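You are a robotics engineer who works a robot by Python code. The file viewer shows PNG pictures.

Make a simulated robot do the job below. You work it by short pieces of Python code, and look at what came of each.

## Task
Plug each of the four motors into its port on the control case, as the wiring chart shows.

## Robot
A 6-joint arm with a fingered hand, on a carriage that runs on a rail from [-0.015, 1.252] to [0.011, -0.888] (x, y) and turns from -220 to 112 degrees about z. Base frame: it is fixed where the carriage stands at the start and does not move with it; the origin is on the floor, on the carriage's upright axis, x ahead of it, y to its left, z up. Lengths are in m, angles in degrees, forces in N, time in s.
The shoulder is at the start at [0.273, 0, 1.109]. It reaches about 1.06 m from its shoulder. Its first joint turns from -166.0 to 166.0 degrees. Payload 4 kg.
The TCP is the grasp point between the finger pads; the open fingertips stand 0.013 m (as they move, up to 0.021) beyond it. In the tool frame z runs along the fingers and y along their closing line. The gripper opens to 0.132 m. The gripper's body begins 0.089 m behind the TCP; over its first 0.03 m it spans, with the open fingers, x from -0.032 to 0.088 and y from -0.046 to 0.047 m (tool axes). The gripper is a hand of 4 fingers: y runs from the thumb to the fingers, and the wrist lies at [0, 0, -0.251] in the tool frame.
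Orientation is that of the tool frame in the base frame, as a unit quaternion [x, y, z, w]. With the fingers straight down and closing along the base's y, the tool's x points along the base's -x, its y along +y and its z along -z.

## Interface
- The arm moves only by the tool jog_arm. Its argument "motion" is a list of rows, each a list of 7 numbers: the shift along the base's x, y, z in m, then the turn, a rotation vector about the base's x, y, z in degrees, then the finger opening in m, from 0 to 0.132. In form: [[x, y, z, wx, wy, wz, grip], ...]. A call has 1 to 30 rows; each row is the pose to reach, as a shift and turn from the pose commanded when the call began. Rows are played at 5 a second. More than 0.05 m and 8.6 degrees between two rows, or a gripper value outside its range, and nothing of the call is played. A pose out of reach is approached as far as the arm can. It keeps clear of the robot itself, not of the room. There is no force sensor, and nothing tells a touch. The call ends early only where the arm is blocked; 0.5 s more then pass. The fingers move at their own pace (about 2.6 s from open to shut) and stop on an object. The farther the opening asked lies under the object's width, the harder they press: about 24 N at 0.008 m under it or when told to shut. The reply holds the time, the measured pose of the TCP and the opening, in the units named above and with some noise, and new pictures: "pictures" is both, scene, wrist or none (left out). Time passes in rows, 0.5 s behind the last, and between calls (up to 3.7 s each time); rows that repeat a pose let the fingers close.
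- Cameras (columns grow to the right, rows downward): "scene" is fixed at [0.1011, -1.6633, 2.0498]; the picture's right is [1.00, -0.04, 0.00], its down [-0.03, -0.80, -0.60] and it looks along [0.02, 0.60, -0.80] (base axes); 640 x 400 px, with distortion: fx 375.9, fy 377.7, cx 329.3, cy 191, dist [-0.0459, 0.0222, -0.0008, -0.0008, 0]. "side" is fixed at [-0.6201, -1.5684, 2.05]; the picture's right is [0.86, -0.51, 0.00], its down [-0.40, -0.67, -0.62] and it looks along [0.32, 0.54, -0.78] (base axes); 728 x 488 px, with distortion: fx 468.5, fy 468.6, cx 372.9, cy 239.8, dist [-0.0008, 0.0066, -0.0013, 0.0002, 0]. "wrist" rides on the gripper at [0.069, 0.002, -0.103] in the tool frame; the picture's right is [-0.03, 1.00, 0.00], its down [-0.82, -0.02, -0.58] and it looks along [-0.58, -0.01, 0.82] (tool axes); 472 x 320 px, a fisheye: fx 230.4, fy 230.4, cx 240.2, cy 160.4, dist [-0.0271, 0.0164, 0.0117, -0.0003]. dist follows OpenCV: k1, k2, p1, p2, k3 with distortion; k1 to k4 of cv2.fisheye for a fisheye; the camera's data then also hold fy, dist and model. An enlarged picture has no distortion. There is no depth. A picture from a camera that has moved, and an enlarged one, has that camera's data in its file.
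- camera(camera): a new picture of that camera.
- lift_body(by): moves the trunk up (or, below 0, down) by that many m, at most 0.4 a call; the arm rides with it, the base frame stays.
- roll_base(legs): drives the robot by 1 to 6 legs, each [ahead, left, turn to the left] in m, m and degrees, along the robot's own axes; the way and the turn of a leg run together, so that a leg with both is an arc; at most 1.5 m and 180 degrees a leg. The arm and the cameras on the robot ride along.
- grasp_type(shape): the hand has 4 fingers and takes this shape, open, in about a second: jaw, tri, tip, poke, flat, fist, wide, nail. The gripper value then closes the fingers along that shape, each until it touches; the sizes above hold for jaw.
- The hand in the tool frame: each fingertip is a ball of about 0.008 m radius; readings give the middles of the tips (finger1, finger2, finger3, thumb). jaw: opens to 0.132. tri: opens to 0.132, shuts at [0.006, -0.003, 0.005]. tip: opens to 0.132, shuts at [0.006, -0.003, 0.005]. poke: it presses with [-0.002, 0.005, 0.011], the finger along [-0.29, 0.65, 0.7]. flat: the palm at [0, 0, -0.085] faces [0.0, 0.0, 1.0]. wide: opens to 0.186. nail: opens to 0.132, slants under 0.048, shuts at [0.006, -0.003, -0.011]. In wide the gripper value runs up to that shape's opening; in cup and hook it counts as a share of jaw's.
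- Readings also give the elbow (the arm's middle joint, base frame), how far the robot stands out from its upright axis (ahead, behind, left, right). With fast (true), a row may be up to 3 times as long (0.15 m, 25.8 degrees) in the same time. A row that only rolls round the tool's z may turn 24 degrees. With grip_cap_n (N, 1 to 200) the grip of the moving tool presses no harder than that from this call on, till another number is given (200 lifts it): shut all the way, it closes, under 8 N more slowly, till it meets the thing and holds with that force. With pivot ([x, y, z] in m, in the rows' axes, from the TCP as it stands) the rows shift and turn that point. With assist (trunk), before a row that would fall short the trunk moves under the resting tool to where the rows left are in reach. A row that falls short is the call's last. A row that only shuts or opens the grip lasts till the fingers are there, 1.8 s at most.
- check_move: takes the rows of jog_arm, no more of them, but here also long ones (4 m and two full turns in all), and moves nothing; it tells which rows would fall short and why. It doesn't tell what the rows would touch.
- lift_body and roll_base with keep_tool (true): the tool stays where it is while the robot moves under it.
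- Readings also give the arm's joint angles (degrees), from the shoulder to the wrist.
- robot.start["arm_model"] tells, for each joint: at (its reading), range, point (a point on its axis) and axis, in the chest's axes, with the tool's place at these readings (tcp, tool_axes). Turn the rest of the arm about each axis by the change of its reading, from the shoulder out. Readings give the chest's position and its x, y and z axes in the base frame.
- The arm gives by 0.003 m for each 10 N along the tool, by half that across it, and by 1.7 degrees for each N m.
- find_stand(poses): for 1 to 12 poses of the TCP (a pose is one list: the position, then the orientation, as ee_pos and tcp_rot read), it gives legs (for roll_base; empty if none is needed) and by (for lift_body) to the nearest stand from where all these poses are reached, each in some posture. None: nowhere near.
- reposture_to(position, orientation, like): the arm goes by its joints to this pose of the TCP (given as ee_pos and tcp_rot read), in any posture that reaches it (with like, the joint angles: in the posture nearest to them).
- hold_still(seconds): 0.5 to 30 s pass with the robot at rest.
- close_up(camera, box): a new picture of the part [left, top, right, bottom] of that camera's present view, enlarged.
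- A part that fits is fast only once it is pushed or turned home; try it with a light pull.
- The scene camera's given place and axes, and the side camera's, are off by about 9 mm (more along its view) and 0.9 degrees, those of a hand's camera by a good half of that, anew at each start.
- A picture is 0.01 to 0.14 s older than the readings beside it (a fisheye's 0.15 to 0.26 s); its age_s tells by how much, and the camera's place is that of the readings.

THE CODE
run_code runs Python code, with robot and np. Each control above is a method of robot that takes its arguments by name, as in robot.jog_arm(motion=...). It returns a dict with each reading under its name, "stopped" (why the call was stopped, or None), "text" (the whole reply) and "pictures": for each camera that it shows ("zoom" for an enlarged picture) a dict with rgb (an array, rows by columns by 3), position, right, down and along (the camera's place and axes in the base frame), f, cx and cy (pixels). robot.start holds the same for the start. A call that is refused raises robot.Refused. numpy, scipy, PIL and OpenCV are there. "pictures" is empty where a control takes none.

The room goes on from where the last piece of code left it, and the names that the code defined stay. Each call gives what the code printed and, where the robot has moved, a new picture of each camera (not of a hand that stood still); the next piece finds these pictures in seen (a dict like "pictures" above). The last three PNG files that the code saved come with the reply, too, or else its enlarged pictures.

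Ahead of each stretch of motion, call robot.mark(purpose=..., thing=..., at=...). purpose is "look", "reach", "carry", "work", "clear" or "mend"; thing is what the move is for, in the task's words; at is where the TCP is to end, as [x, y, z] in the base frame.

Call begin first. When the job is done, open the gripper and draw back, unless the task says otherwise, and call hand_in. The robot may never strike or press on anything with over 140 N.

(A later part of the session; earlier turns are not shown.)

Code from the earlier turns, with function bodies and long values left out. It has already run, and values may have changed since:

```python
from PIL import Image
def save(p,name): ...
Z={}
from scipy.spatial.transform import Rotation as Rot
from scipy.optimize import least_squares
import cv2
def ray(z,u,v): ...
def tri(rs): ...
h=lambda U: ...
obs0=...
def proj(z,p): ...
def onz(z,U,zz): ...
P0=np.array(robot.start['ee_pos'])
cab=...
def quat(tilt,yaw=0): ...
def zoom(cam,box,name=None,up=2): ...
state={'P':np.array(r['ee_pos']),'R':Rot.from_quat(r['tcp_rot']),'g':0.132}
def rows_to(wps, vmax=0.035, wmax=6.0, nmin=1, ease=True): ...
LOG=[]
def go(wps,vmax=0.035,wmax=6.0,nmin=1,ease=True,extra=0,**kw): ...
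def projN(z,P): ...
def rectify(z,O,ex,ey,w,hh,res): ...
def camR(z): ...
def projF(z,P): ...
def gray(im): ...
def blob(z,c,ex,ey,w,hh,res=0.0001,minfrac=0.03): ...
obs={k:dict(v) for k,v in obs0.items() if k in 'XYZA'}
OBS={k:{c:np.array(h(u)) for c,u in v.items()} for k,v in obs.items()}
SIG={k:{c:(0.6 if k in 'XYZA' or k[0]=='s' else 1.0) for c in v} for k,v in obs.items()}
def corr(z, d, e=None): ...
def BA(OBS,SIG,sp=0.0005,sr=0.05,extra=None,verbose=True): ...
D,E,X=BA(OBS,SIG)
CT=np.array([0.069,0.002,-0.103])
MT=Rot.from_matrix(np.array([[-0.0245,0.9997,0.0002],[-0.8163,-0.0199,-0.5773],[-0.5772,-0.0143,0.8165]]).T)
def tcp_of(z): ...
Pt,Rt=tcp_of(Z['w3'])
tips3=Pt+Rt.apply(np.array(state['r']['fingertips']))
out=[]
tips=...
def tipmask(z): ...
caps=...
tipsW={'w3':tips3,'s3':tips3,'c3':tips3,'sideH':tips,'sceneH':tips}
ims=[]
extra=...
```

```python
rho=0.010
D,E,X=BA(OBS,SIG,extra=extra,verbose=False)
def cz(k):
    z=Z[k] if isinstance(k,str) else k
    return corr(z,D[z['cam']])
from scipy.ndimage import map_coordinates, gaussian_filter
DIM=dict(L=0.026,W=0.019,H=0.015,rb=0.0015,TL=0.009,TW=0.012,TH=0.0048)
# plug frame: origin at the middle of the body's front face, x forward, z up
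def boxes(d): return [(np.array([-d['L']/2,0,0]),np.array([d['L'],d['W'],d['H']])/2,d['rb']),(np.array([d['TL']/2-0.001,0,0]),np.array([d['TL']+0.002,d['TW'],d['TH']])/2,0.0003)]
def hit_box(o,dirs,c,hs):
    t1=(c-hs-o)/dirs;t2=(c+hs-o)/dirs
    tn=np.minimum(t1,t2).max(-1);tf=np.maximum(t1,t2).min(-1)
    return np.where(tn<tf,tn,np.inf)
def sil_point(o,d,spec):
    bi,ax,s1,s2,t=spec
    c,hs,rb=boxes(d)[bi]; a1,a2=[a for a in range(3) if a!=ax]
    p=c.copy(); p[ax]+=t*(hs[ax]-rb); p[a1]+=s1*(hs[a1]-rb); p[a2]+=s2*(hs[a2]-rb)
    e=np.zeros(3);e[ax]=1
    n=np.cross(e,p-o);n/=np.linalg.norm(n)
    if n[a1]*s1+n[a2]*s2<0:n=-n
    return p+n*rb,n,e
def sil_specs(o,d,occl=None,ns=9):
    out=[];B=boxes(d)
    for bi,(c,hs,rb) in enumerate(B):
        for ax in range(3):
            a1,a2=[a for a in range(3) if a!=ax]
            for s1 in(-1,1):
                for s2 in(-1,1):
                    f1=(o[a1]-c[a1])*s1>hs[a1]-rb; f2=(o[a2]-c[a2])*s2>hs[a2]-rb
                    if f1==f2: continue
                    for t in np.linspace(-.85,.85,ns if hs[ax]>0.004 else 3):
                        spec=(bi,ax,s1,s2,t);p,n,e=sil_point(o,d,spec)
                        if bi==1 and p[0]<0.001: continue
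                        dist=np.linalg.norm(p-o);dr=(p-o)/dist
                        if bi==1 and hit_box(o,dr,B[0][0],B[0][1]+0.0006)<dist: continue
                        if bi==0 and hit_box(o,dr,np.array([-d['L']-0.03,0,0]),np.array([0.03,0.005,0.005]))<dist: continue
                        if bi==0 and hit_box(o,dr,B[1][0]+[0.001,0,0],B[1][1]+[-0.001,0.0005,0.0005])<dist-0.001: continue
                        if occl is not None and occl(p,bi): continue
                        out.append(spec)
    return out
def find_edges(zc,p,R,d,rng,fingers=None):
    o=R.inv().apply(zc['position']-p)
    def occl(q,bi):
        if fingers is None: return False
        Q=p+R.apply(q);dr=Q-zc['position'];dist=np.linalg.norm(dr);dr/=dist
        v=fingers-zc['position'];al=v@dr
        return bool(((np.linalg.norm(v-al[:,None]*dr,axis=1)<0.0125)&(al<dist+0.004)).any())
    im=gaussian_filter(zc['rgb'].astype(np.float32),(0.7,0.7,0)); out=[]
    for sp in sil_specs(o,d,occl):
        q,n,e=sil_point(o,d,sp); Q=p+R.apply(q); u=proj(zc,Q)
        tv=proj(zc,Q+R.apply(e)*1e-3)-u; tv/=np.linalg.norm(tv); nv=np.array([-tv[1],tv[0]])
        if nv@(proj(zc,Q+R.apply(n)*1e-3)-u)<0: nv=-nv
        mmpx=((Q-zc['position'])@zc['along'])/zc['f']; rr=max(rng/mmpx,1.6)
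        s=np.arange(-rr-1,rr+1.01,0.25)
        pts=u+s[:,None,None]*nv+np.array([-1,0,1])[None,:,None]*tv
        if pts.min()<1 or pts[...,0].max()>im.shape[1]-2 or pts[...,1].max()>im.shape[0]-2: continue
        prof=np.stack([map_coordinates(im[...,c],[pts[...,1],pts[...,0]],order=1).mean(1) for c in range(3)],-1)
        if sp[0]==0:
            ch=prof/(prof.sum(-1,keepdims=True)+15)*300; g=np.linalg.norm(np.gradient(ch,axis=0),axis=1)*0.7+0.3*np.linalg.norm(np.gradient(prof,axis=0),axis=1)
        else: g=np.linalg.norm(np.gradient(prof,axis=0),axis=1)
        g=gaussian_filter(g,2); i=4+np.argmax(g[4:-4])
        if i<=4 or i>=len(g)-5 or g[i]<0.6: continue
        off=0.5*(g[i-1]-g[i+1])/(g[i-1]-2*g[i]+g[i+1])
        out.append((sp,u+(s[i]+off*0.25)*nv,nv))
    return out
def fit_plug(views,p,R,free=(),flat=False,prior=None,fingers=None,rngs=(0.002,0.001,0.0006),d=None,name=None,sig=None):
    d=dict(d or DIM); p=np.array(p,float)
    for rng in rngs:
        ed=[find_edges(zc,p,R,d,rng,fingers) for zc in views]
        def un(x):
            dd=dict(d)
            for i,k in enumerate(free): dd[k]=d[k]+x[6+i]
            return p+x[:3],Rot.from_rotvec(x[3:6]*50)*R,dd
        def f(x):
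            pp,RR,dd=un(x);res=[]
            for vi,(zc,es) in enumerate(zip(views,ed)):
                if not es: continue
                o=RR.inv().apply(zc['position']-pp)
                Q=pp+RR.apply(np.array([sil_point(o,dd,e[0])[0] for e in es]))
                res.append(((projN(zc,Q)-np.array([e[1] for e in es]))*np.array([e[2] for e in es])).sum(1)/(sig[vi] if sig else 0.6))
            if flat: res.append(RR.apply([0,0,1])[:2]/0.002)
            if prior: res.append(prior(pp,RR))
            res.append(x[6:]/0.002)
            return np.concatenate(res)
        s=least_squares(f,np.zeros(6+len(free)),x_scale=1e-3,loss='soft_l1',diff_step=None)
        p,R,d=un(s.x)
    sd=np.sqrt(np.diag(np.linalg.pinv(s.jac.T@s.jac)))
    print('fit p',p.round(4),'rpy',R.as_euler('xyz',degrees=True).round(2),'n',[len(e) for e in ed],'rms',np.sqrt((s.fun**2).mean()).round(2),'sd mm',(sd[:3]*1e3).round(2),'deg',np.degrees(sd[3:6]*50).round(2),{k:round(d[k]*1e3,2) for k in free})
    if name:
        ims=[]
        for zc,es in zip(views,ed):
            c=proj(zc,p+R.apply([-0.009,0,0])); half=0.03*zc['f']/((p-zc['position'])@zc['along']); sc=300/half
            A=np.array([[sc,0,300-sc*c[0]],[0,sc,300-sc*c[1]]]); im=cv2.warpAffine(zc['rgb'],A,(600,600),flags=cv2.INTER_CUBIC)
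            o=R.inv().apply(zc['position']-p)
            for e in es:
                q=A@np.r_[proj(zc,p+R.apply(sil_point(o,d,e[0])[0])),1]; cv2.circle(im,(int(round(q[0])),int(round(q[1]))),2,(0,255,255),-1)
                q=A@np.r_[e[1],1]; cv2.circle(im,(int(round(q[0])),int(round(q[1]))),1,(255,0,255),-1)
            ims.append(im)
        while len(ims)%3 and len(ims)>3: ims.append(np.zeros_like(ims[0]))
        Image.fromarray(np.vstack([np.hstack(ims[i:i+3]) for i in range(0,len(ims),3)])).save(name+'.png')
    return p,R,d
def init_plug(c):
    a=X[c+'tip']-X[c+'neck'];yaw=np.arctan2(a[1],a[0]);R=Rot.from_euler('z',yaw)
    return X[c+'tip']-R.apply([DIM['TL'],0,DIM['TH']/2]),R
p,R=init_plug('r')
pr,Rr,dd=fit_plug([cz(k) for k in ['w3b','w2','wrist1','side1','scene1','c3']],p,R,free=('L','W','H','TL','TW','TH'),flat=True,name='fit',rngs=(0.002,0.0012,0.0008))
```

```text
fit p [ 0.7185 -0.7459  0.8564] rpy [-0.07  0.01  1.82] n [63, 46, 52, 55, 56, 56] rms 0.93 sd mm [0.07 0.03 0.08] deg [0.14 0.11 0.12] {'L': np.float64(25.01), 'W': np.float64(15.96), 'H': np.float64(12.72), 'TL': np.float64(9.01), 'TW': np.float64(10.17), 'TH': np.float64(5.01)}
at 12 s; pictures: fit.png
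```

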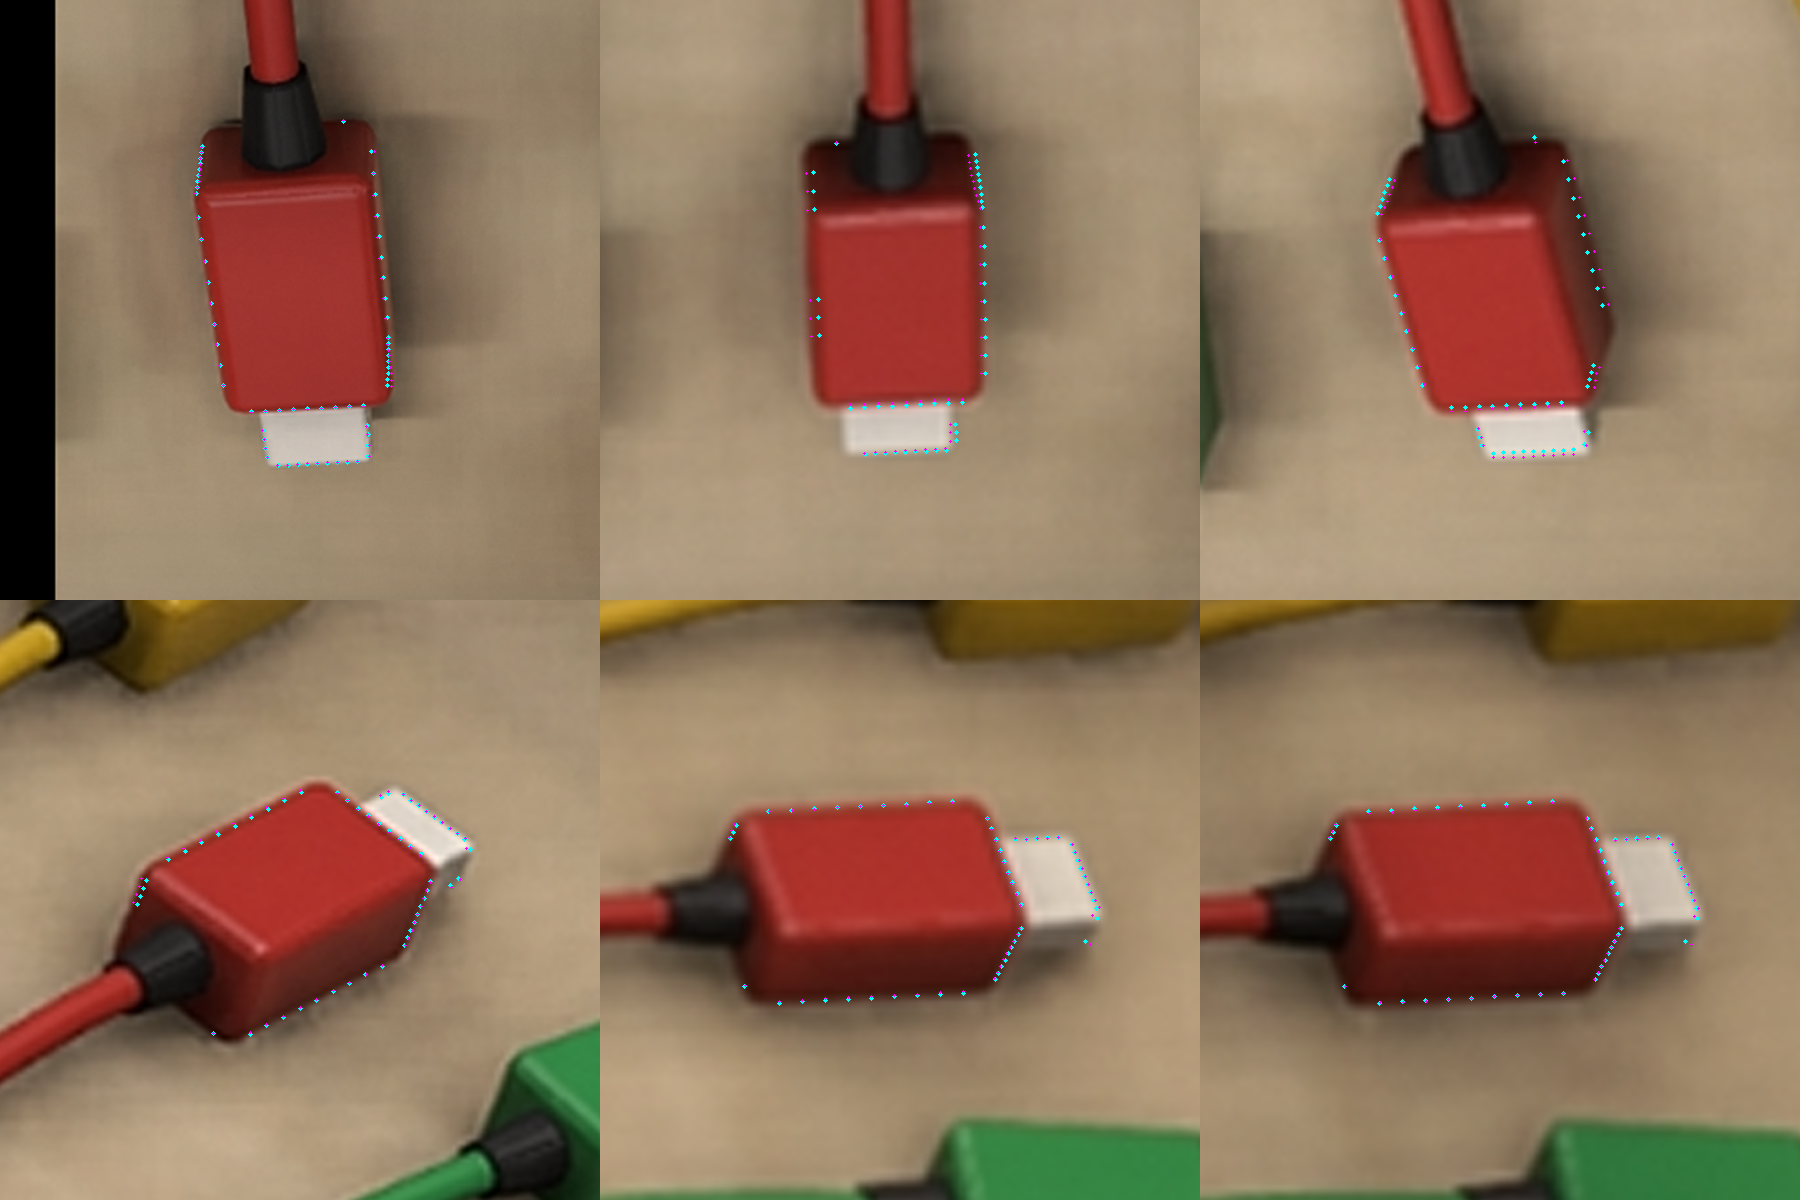

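```python
def cz(k):
    z=Z[k] if isinstance(k,str) else k
    e=z.get('e',None)
    if e is None and isinstance(k,str): e=E.get(k)
    return corr(z,D[z['cam']],e)
Z['w3b']['e']=E['w3']
DIM.update(L=0.025,W=0.016,H=0.013,TL=0.009,TW=0.0102,TH=0.005)
PL={}
for c in 'rygb':
    p,R=init_plug(c)
    v=['w2','side1','scene1','wrist1']+(['w3b'] if c=='r' else [])
    PL[c]=fit_plug([cz(k) for k in v],p,R,flat=True,rngs=(0.0015,0.0008))[:2]
zs=cz('sideC')
for k,v in cab.items():
    P=np.array([onz(zs,h(u),0.852) for u in v]); print(k,np.linalg.norm(np.diff(P,axis=0),axis=1).sum().round(3),P[:,:2].round(3).tolist())
def grasp_pose(p,R,back=0.0155,hb=0.009,zt=0.850,tilt=0):
    yaw=R.as_euler('xyz',degrees=True)[2]; Rt=quat(tilt,yaw)
    b=p+R.apply([-back,0,0]); b[2]=zt+hb
    return b-Rt.apply([-0.018,0,0.0045]),Rt
def sync():
    z=robot.camera(camera='wrist')['pictures']['wrist']; P,R=tcp_of(z)
    print('sync d mm',((P-state['P'])*1e3).round(2),'deg',np.degrees((R*state['R'].inv()).as_rotvec()).round(2),'P',P.round(4))
    state['P'],state['R']=P,R
    return P,R
sync()
G,RG=grasp_pose(*PL['y']); print(G)
robot.mark(purpose='reach',thing='plug of the LIFT motor',at=G.tolist())
r=go([(G+[-0.002,0,0.024],RG,0.032)],vmax=0.022,wmax=3)
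sync()
zoom('wrist',[190,130,280,220],'w4'); Z['w4']['r']=r
```

```text
fit p [ 0.7185 -0.7461  0.8568] rpy [-0.09 -0.    1.64] n [61, 55, 56, 57, 63] rms 1.01 sd mm [0.07 0.03 0.08] deg [0.16 0.11 0.11] {}
fit p [ 0.7493 -0.7019  0.8565] rpy [ 0.   -0.05  3.85] n [60, 55, 56, 57] rms 0.61 sd mm [0.09 0.06 0.09] deg [0.11 0.12 0.24] {}
fit p [ 0.7283 -0.7881  0.8565] rpy [-0.01 -0.05 -5.99] n [60, 56, 55, 58] rms 0.51 sd mm [0.07 0.05 0.07] deg [0.11 0.12 0.22] {}
fit p [ 0.7512 -0.8446  0.8565] rpy [ 0.   -0.04 -0.12] n [52, 55, 55, 57] rms 0.58 sd mm [0.07 0.05 0.07] deg [0.11 0.12 0.24] {}
y 0.358 [[0.824, -0.604], [0.737, -0.61], [0.666, -0.622], [0.631, -0.637], [0.62, -0.669], [0.643, -0.708], [0.674, -0.712], [0.722, -0.701]]
r 0.529 [[0.823, -0.543], [0.734, -0.548], [0.707, -0.545], [0.615, -0.55], [0.583, -0.573], [0.548, -0.626], [0.562, -0.68], [0.598, -0.735], [0.642, -0.748], [0.692, -0.743]]
g 0.528 [[0.829, -0.994], [0.747, -0.997], [0.715, -0.994], [0.665, -1.0], [0.598, -0.974], [0.575, -0.945], [0.568, -0.88], [0.587, -0.821], [0.631, -0.786], [0.702, -0.782]]
b 0.365 [[0.828, -0.934], [0.735, -0.935], [0.706, -0.938], [0.649, -0.921], [0.616, -0.887], [0.624, -0.858], [0.665, -0.839], [0.726, -0.841]]
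sync d mm [ 1.7   1.35 -0.28] deg [-0.11  0.15 -0.12] P [ 0.6617 -0.7337  0.9697]
[ 0.71583693 -0.70410524  0.8635    ]
rows 7 stopped None t 13.9 pos [0.7109, -0.7048, 0.886] err mm [-2.9 -0.7 -1.5] roterr [ 0.01 -0.34  0.17] grip 0.0322
 tips [[0.0184, 0.0244, 0.0049], [-0.0176, 0.0243, 0.0047], [-0.018, -0.0243, 0.005], [0.0175, -0.0244, 0.0048]] chest [0.2788, -0.4853, 1.1085]
sync d mm [-2.94  1.06 -0.23] deg [ 0.2  -0.29  0.13] P [ 0.7109 -0.703   0.8873]
at 14 s; pictures: scene, wrist, side, w4.png
```

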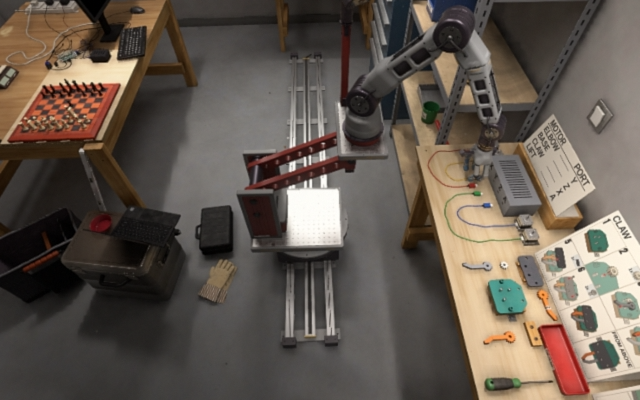

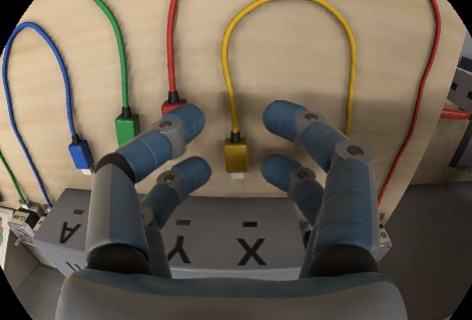

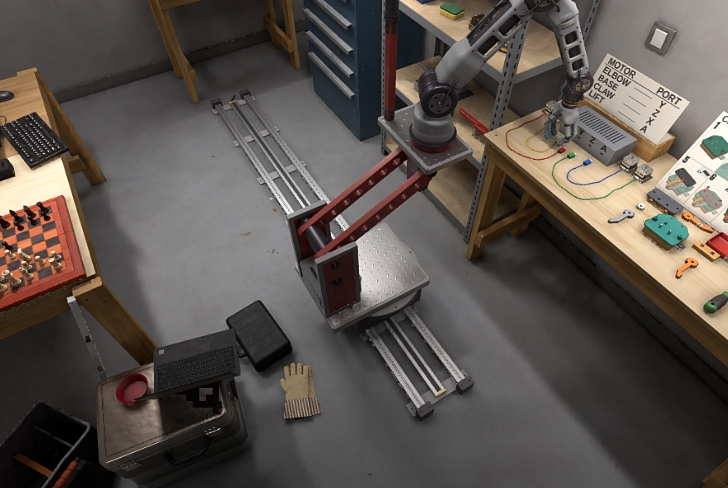

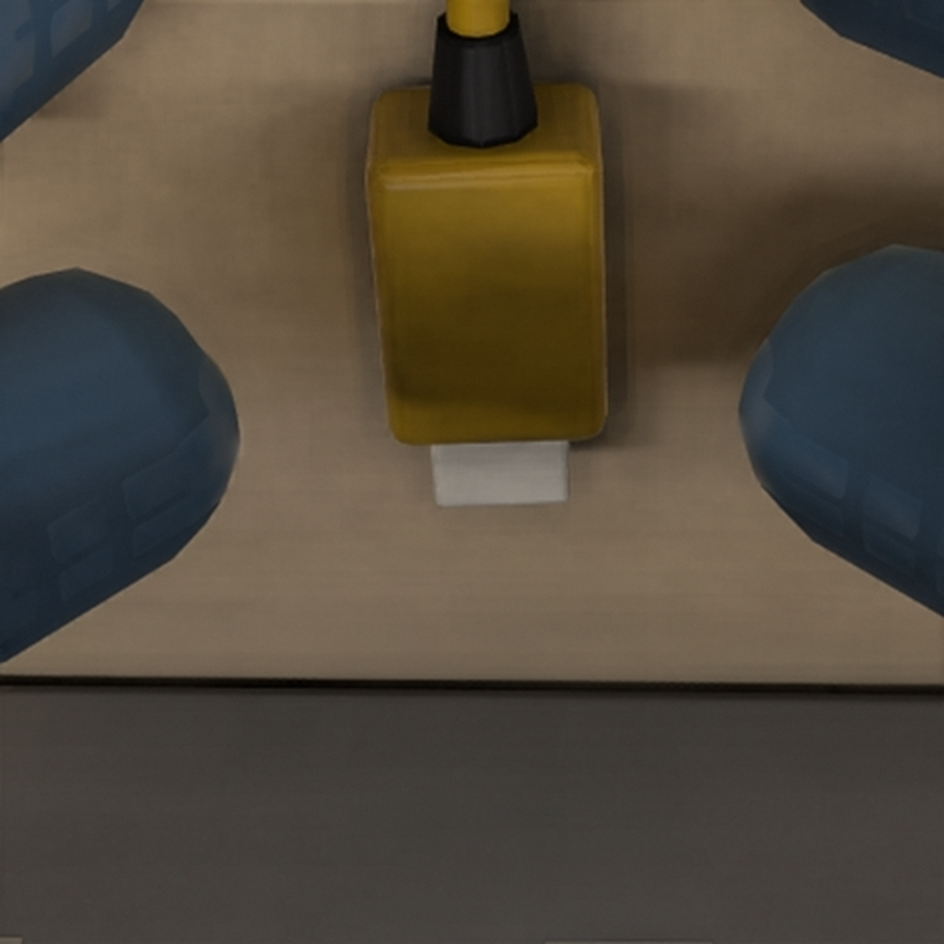

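```python
zoom('wrist',[160,195,300,280],'w4b')
zoom('wrist',[45,85,205,255],'w4c')
zoom('wrist',[212,190,290,268],'w4d')
z=cz('w4'); 
pp,RR,_=fit_plug([z],*PL['y'],flat=True,rngs=(0.002,0.001,0.0005))
print(PL['y'][0])
for k in 'XYZA': print(k,X[k].round(4),proj(cz('w4b'),X[k])*2+.5,proj(cz('w4c'),X[k])*2+.5,proj(cz('w4d'),X[k])*2+.5)
```

```text
fit p [ 0.7481 -0.7003  0.855 ] rpy [0.02 0.25 3.91] n [61] rms 1.06 sd mm [0.22 0.03 0.27] deg [0.11 0.27 0.09] {}
[ 0.74926152 -0.70185873  0.85646916]
X [ 0.7857 -0.6903  0.8838] [593.18643084 370.96343296] [1108.0318358   675.30602236] [428.90068506 423.14783485]
Y [ 0.7865 -0.7454  0.8838] [173.21050856 365.98139949] [837.49443283 672.09672791] [-331.02602093  414.13307927]
Z [ 0.7869 -0.8001  0.8838] [-251.11878573  359.83826392] [564.15270253 668.13948214] [-1098.82994909   403.01736399]
A [ 0.7875 -0.8551  0.8838] [-683.80595032  353.37745178] [285.42705281 663.97759751] [-1881.757051     391.32682788]
at 14 s; pictures: w4b.png, w4c.png, w4d.png
```

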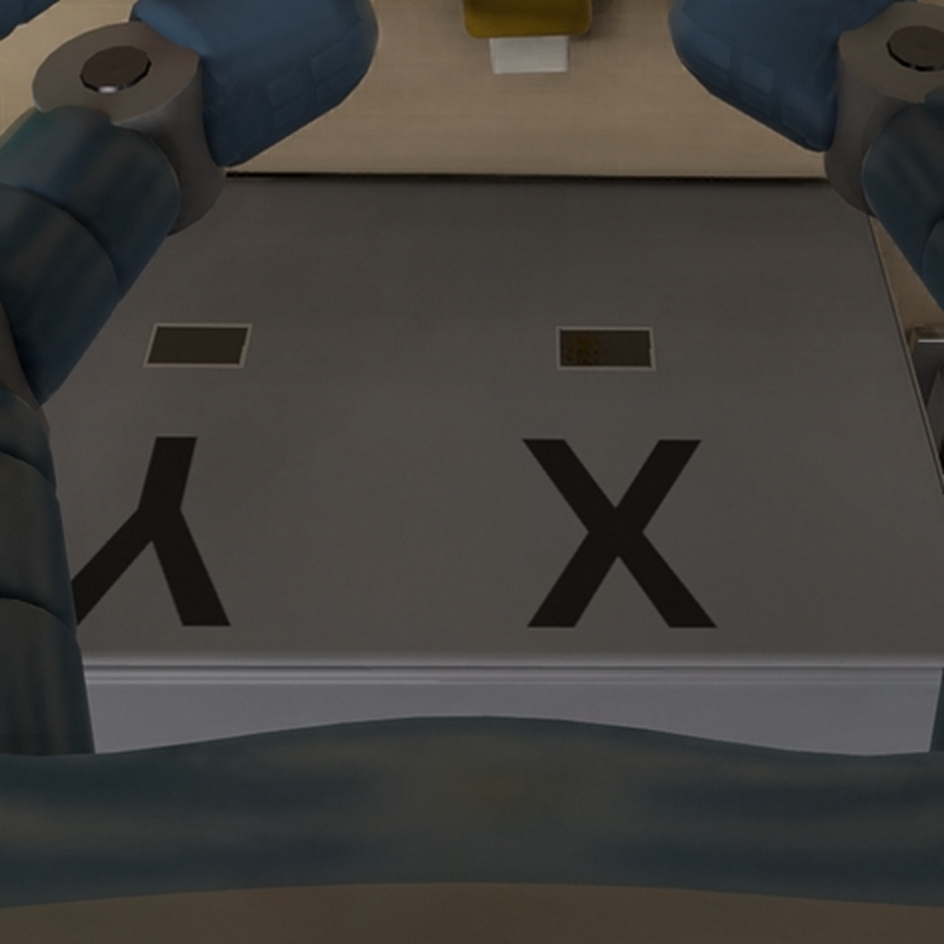

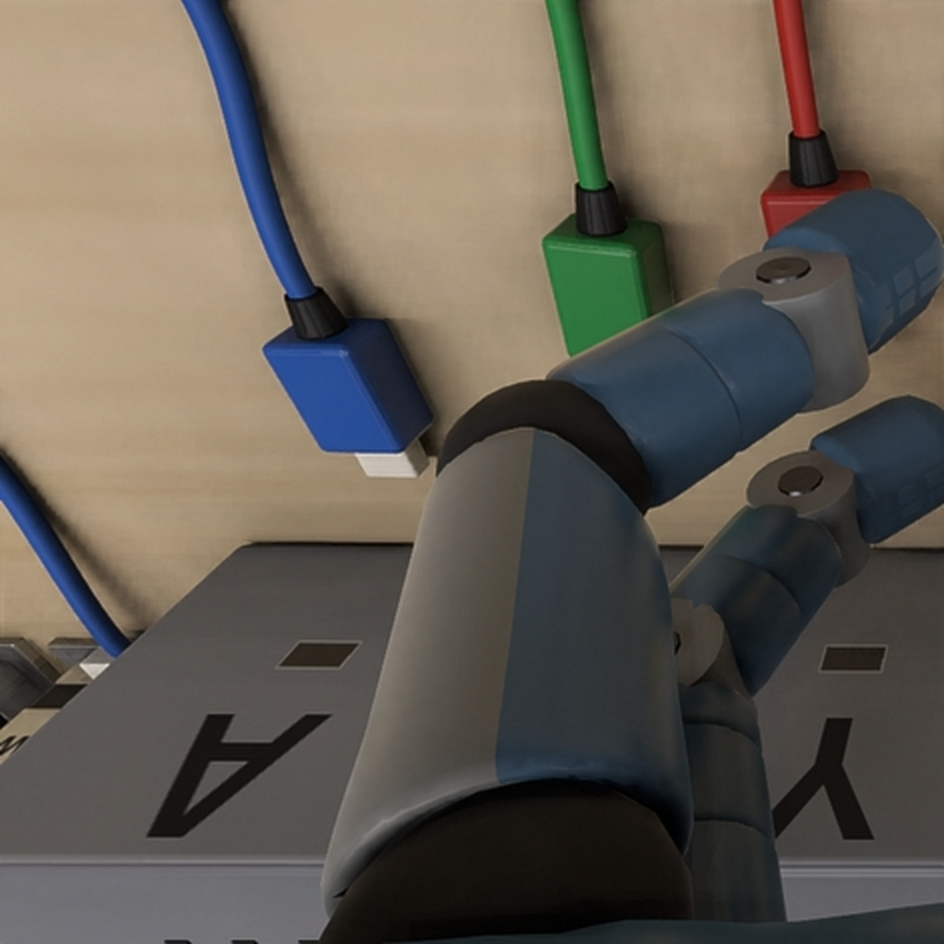

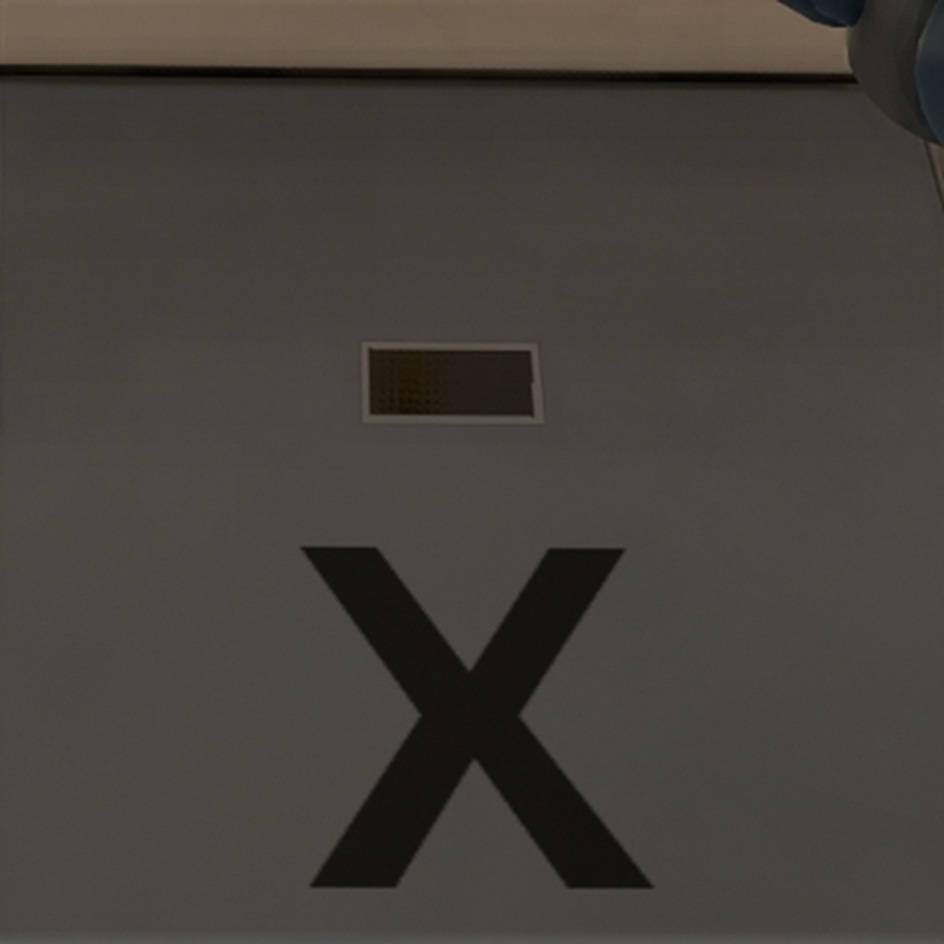

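```python
for k in ['w4','w4b','w4c','w4d']: Z[k]['pose']='w4'
Z['w3b']['pose']='w3'; Z['w3b'].pop('e',None)
for k in Z:
    if Z[k]['cam']=='wrist': Z[k].setdefault('pose',k)
E['w4']=np.array([0.0012,-0.0016,0.0015,0,0,0])
def cz(k):
    z=Z[k] if isinstance(k,str) else k
    return corr(z,D[z['cam']],E.get(z.get('pose')))
def face(X):
    ex=X['A']-X['X']; ex[2]=0; ex/=np.linalg.norm(ex)
    return (X['X']+X['Y']+X['Z']+X['A'])/4,ex,np.array([0,0,-1.])
RES=0.000125
O_,ex_,ey_=face(X)
def rectF(zc,c,w,hh): 
    return rectify(zc,c-ex_*w/2-ey_*hh/2,ex_,ey_,w+RES/2,hh+RES/2,RES)
# features on the front face: each port, and four corners of each letter
FEAT={}
for k in 'XYZA':
    FEAT[k]=(X[k].copy(),0.019,0.012)
    for nm,(a,b) in dict(tl=(-0.006,0.034),tr=(0.006,0.034),bl=(-0.006,0.018),br=(0.006,0.018)).items():
        FEAT[k+nm]=(X[k]+ex_*a+np.array([0,0,b]),0.016,0.015)
def norm(g): 
    g=np.log(g+8); return g.astype(np.float32)
TEM={k:norm(gray(rectF(cz('w2'),c,w,hh))) for k,(c,w,hh) in FEAT.items()}
def match(zc,k,pos=None,rng=0.003,blur=0):
    c,w,hh=FEAT[k]; c=c if pos is None else pos
    u=proj(zc,c)
    if not(0<u[0]<zc['rgb'].shape[1] and 0<u[1]<zc['rgb'].shape[0]): return None
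    im=rectF(zc,c,w+2*rng,hh+2*rng); bad=((im[...,0]>250)&(im[...,1]<5))
    g=norm(gray(im))
    if blur: g=cv2.GaussianBlur(g,(0,0),blur)
    m=cv2.matchTemplate(g,TEM[k],cv2.TM_CCOEFF_NORMED); _,mx,_,(i,j)=cv2.minMaxLoc(m)
    if i in(0,m.shape[1]-1) or j in (0,m.shape[0]-1): return None
    if bad[j:j+TEM[k].shape[0],i:i+TEM[k].shape[1]].any(): return None
    di=0.5*(m[j,i-1]-m[j,i+1])/(m[j,i-1]-2*m[j,i]+m[j,i+1]); dj=0.5*(m[j-1,i]-m[j+1,i])/(m[j-1,i]-2*m[j,i]+m[j+1,i])
    P=c+ex_*((i+di)*RES-rng)+ey_*((j+dj)*RES-rng)
    return proj(zc,P),mx,P-c
OBS2={k:dict(v) for k,v in OBS.items() if k not in 'XYZA'}; SIG2={k:dict(v) for k,v in SIG.items() if k not in 'XYZA'}
for k in FEAT:
    OBS2[k]={};SIG2[k]={};s=k
    for v in ['wrist1','w2','w3','w4b','w4c','side1','scene1','s3','c3']:
        m=match(cz(v),k,blur=2 if v[:2] in('w4','w3') else 0)
        if m and m[1]>0.9: OBS2[k][v]=m[0];SIG2[k][v]=0.3 if Z[v]['cam']=='wrist' else 0.4; s+=f' {v}:{m[1]:.2f}'
    print(s)
for k,v,U in [('ytip','w4',(502,504)),('btip','w4c',(393,477)),('bneck','w4c',(302,291)),('gneck','w4c',(594,185)),('rneck','w4c',(807,134)),('yneck','w4',(479,22))]:
    OBS2[k][v]=np.array(h(U));SIG2[k][v]=1.5
def BA(OBS,SIG,sp=0.001,sr=0.08,extra=None,verbose=True):
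    names=[k for k in OBS if len(OBS[k])>1]; views=sorted({c for k in names for c in OBS[k]}); wv=sorted({Z[v]['pose'] for v in views if Z[v]['cam']=='wrist'})
    X0=np.array([tri([ray(cz(c),*u) for c,u in OBS[k].items()])[0] for k in names])
    fk=[k for k in names if k in FEAT]
    def unpack(x):
        D={'wrist':x[:6],'side':x[6:12],'scene':x[12:18]}
        E={v:x[18+6*i:24+6*i] for i,v in enumerate(wv)}
        return D,E,dict(zip(names,x[18+6*len(wv):].reshape(-1,3)))
    def f(x):
        D,E,X=unpack(x); res=[]
        for v in views:
            zc=corr(Z[v],D[Z[v]['cam']],E.get(Z[v].get('pose'))); ks=[k for k in names if v in OBS[k]]
            res.append(((projN(zc,np.array([X[k] for k in ks]))-np.array([OBS[k][v] for k in ks]))/np.array([SIG[k][v] for k in ks])[:,None]).ravel())
        res+= [D['wrist'][:3]/0.004,D['wrist'][3:]/np.radians(0.4)]
        for c in ('side','scene'): res+=[D[c][:3]/0.007,D[c][3:]/np.radians(0.6)]
        for v in wv: res+=[E[v][:3]/sp,E[v][3:]/np.radians(sr)]
        res.append(np.array([X['X'][2]-X['A'][2],X['Y'][2]-X['Z'][2],X['X'][2]-X['Y'][2]])/0.00005)
        O,ex,ey=face(X); n=np.cross(ex,ey)
        res.append(np.array([(X[k]-O)@n for k in fk])/0.0002)
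        res.append(np.array([X[k][2]-X['s0f'][2] for k in ('s0b','s15f','s15b')])/0.0002)
        if extra: res.append(extra(D,E,X))
        return np.concatenate(res)
    x0=np.r_[D['wrist'],D['side'],D['scene'],np.concatenate([E.get(v,np.zeros(6)) for v in wv]),X0.ravel()]
    s=least_squares(f,x0,x_scale=1e-3,loss='soft_l1',f_scale=2)
    D2,E2,X2=unpack(s.x); C=np.linalg.inv(s.jac.T@s.jac); sd=np.sqrt(np.diag(C))
    if verbose:
        print('cost',2*s.cost,len(s.fun)-len(s.x))
        for i,c in enumerate(D2): print(c,(D2[c][:3]*1e3).round(1),np.degrees(D2[c][3:]).round(2),'sd',(sd[6*i:6*i+3]*1e3).round(1),np.degrees(sd[6*i+3:6*i+6]).round(2))
        for v in E2: print(v,(E2[v][:3]*1e3).round(2),np.degrees(E2[v][3:]).round(3))
        for i,k in enumerate(names):
            if len(k)==1 or k not in FEAT: print(k,X2[k].round(4))
    return D2,E2,X2
caps['w4']={1:[(893,245),(820,275),(765,340),(740,410),(752,470)],2:[(78,268),(150,293),(220,370),(240,430),(228,490)]}
tipsT={'w3':np.array(LOG[0]['fingertips']),'w4':np.array(LOG[1]['fingertips']),'wrist1':np.array(robot.start['fingertips'])}
poseof={'w3':'w3','s3':'w3','c3':'w3','sideH':'wrist1','sceneH':'wrist1','w4':'w4'}
def true_tcp(pose,E_=None):
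    return tcp_of(corr(Z[pose],np.zeros(6),(E_ or E).get(pose)))
def extra(D,E,X):
    res=[]
    for k in caps:
        zc=corr(Z[k],D[Z[k]['cam']],E.get(Z[k].get('pose'))); Pt,Rt=true_tcp(poseof[k],E); T=Pt+Rt.apply(tipsT[poseof[k]])
        for i,pts in caps[k].items():
            for U in pts:
                o,d=ray(zc,*h(U)); res.append((np.linalg.norm(np.cross(T[i]-o,d))-rho)/0.0015)
    return np.array(res)
D,E,X=BA(OBS2,SIG2,extra=extra)
print('cam tool shift',(MT.apply(D['wrist'][:3])*1e3).round(1))
for k in ['w2','w3','w4']: print(k,true_tcp(k)[0].round(4))
```

```text
X wrist1:0.94 w2:1.00 w4b:0.98 side1:0.96 scene1:0.95 c3:0.95
Xtl wrist1:1.00 w2:1.00 w3:0.99 w4b:0.99 side1:0.99 scene1:0.96 c3:0.96
Xtr wrist1:1.00 w2:1.00 w3:1.00 w4b:0.99 side1:0.99 scene1:0.98 c3:0.98
Xbl wrist1:1.00 w2:1.00 w4b:0.99 side1:0.99 scene1:0.98 c3:0.98
Xbr wrist1:1.00 w2:1.00 w3:0.99 w4b:0.99 side1:0.99 scene1:0.95 c3:0.95
Y wrist1:0.99 w2:1.00 w3:0.99 w4b:0.98 w4c:0.98 side1:0.97 scene1:0.96 s3:0.98 c3:0.96
Ytl wrist1:1.00 w2:1.00 w3:1.00 w4b:0.99 w4c:0.99 side1:0.99 scene1:0.95 s3:0.99 c3:0.95
Ytr wrist1:1.00 w2:1.00 w3:0.99 side1:0.99 scene1:0.98 s3:0.99 c3:0.98
Ybl wrist1:1.00 w2:1.00 w3:1.00 w4b:1.00 w4c:1.00 side1:0.99 scene1:0.98 s3:0.99 c3:0.98
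Ybr wrist1:1.00 w2:1.00 w3:1.00 w4b:0.96 w4c:0.97 side1:0.99 scene1:0.98 s3:0.99 c3:0.98
Z wrist1:0.99 w2:1.00 side1:0.97 scene1:0.96 s3:0.97 c3:0.96
Ztl wrist1:0.99 w2:1.00 w3:0.94 side1:0.98 scene1:0.96 s3:0.98 c3:0.97
Ztr wrist1:1.00 w2:1.00 side1:0.99 scene1:0.97 s3:0.99 c3:0.98
Zbl wrist1:0.99 w2:1.00 side1:0.98 scene1:0.97 s3:0.99 c3:0.98
Zbr wrist1:0.99 w2:1.00 side1:0.98 scene1:0.96 s3:0.98 c3:0.97
A wrist1:0.99 w2:1.00 side1:0.93 scene1:0.96 s3:0.95
Atl w2:1.00 side1:0.99 scene1:0.98 s3:0.99 c3:0.98
Atr w2:1.00 side1:0.99 scene1:0.97 s3:0.99
Abl wrist1:1.00 w2:1.00 side1:0.98 scene1:0.98 s3:0.98
Abr w2:1.00 side1:0.99 scene1:0.97 s3:0.99
cost 145.54331483314715 414
wrist [ 2.3  1.9 -6.9] [-0.11  0.31  0.25] sd [0.5 0.5 0.9] [0.14 0.12 0.13]
side [-1.7 -5.4  3. ] [-0.09  0.06  0.47] sd [4.  3.5 4.1] [0.1  0.12 0.14]
scene [-7.8 -6.9  6.5] [ 0.38 -0.05 -0.14] sd [3.7 3.  3.7] [0.11 0.14 0.15]
w2 [ 0.86  0.53 -1.05] [-0.033 -0.02   0.038]
w3 [ 0.16  0.17 -0.83] [ 0.004 -0.031  0.05 ]
w4 [-0.87 -0.98  2.71] [ 0.09  -0.027 -0.108]
wrist1 [-0.05 -0.09  0.09] [-0.034  0.084  0.057]
s0f [ 0.8125 -0.6812  0.9254]
s0b [ 0.883  -0.6803  0.9254]
s15f [ 0.8146 -0.8618  0.9254]
s15b [ 0.8852 -0.8608  0.9254]
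ytip [ 0.7598 -0.7003  0.8559]
rtip [ 0.7289 -0.745   0.8559]
gtip [ 0.7386 -0.7881  0.8563]
btip [ 0.7623 -0.8441  0.8559]
yneck [ 0.7171 -0.7035  0.8543]
rneck [ 0.6864 -0.7464  0.8543]
gneck [ 0.6969 -0.7845  0.8538]
bneck [ 0.7199 -0.844   0.854 ]
X [ 0.787  -0.6892  0.8812]
Y [ 0.7879 -0.7445  0.8812]
Z [ 0.7884 -0.7993  0.8812]
A [ 0.7891 -0.8544  0.8812]
cam tool shift [ 2.3  2.3 -6.7]
w2 [ 0.4454 -0.7819  1.143 ]
w3 [ 0.6619 -0.7334  0.9689]
w4 [ 0.7101 -0.704   0.89  ]
at 14 s; pictures: none, as the robot has not moved
```

```python
z=zoom('wrist',[190,130,280,220]); z['pose']='w4'
for k in ['w4','w4b','w4c']: print(Z[k]['position'],Z[k]['along'],Z[k]['f'],Z[k]['cx'],Z[k]['cy'],Z[k]['age_s'])
print(z['position'],z['along'],z['f'],z['cx'],z['cy'])
g1,g2=gray(Z['w4']['rgb']),gray(z['rgb'])
print(np.abs(g1-g2).mean(),cv2.phaseCorrelate(g1[20:280,160:330],g2[20:280,160:330]))
O_,ex_,ey_=face(X)
ims=[rectF(cz(k),(X['X']+X['Y'])/2+[0,0,0.005],0.11,0.085) for k in ['w4b','w3','w2','side1']]
Image.fromarray(np.vstack([np.hstack(ims[:2]),np.hstack(ims[2:])])).save('rect.png')
p,R=init_plug('y')
py,Ry,dd=fit_plug([cz(k) for k in ['w4','side1','scene1','w2','wrist1']],p,R,free=('L','W','H','TL','TW','TH'),flat=True,name='fit',rngs=(0.002,0.0012,0.0006))
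p,R=init_plug('b')
pb,Rb,dd=fit_plug([cz(k) for k in ['w4c','side1','scene1','w2']],p,R,free=('L','W','H','TL','TW','TH'),flat=True,rngs=(0.002,0.0012,0.0006))
```

```text
[ 0.6414 -0.7062  0.9899] [ 0.5809  0.0287 -0.8135] 1161.6 264.0 157.5 0.203
[ 0.6414 -0.7062  0.9899] [ 0.5809  0.0287 -0.8135] 672.8 272.8 -18.6 0.203
[ 0.6414 -0.7062  0.9899] [ 0.5809  0.0287 -0.8135] 433.4 538.6 206.1 0.203
[ 0.6414 -0.7062  0.9899] [ 0.5809  0.0287 -0.8135] 1161.6 264.0 157.5
1.4047015 ((0.0203749125102064, 0.005872279152782767), 0.9765600364590868)
fit p [ 0.7505 -0.701   0.8538] rpy [0.08 0.   3.95] n [64, 56, 56, 59, 58] rms 0.71 sd mm [0.09 0.03 0.09] deg [0.14 0.11 0.08] {'L': np.float64(25.24), 'W': np.float64(16.56), 'H': np.float64(12.95), 'TL': np.float64(9.07), 'TW': np.float64(10.5), 'TH': np.float64(4.93)}
fit p [ 0.753  -0.8441  0.8536] rpy [-0.01  0.1   0.01] n [54, 55, 56, 52] rms 0.79 sd mm [0.09 0.05 0.06] deg [0.11 0.15 0.22] {'L': np.float64(25.11), 'W': np.float64(16.26), 'H': np.float64(12.47), 'TL': np.float64(8.99), 'TW': np.float64(10.28), 'TH': np.float64(5.13)}
at 14 s; pictures: rect.png, fit.png
```

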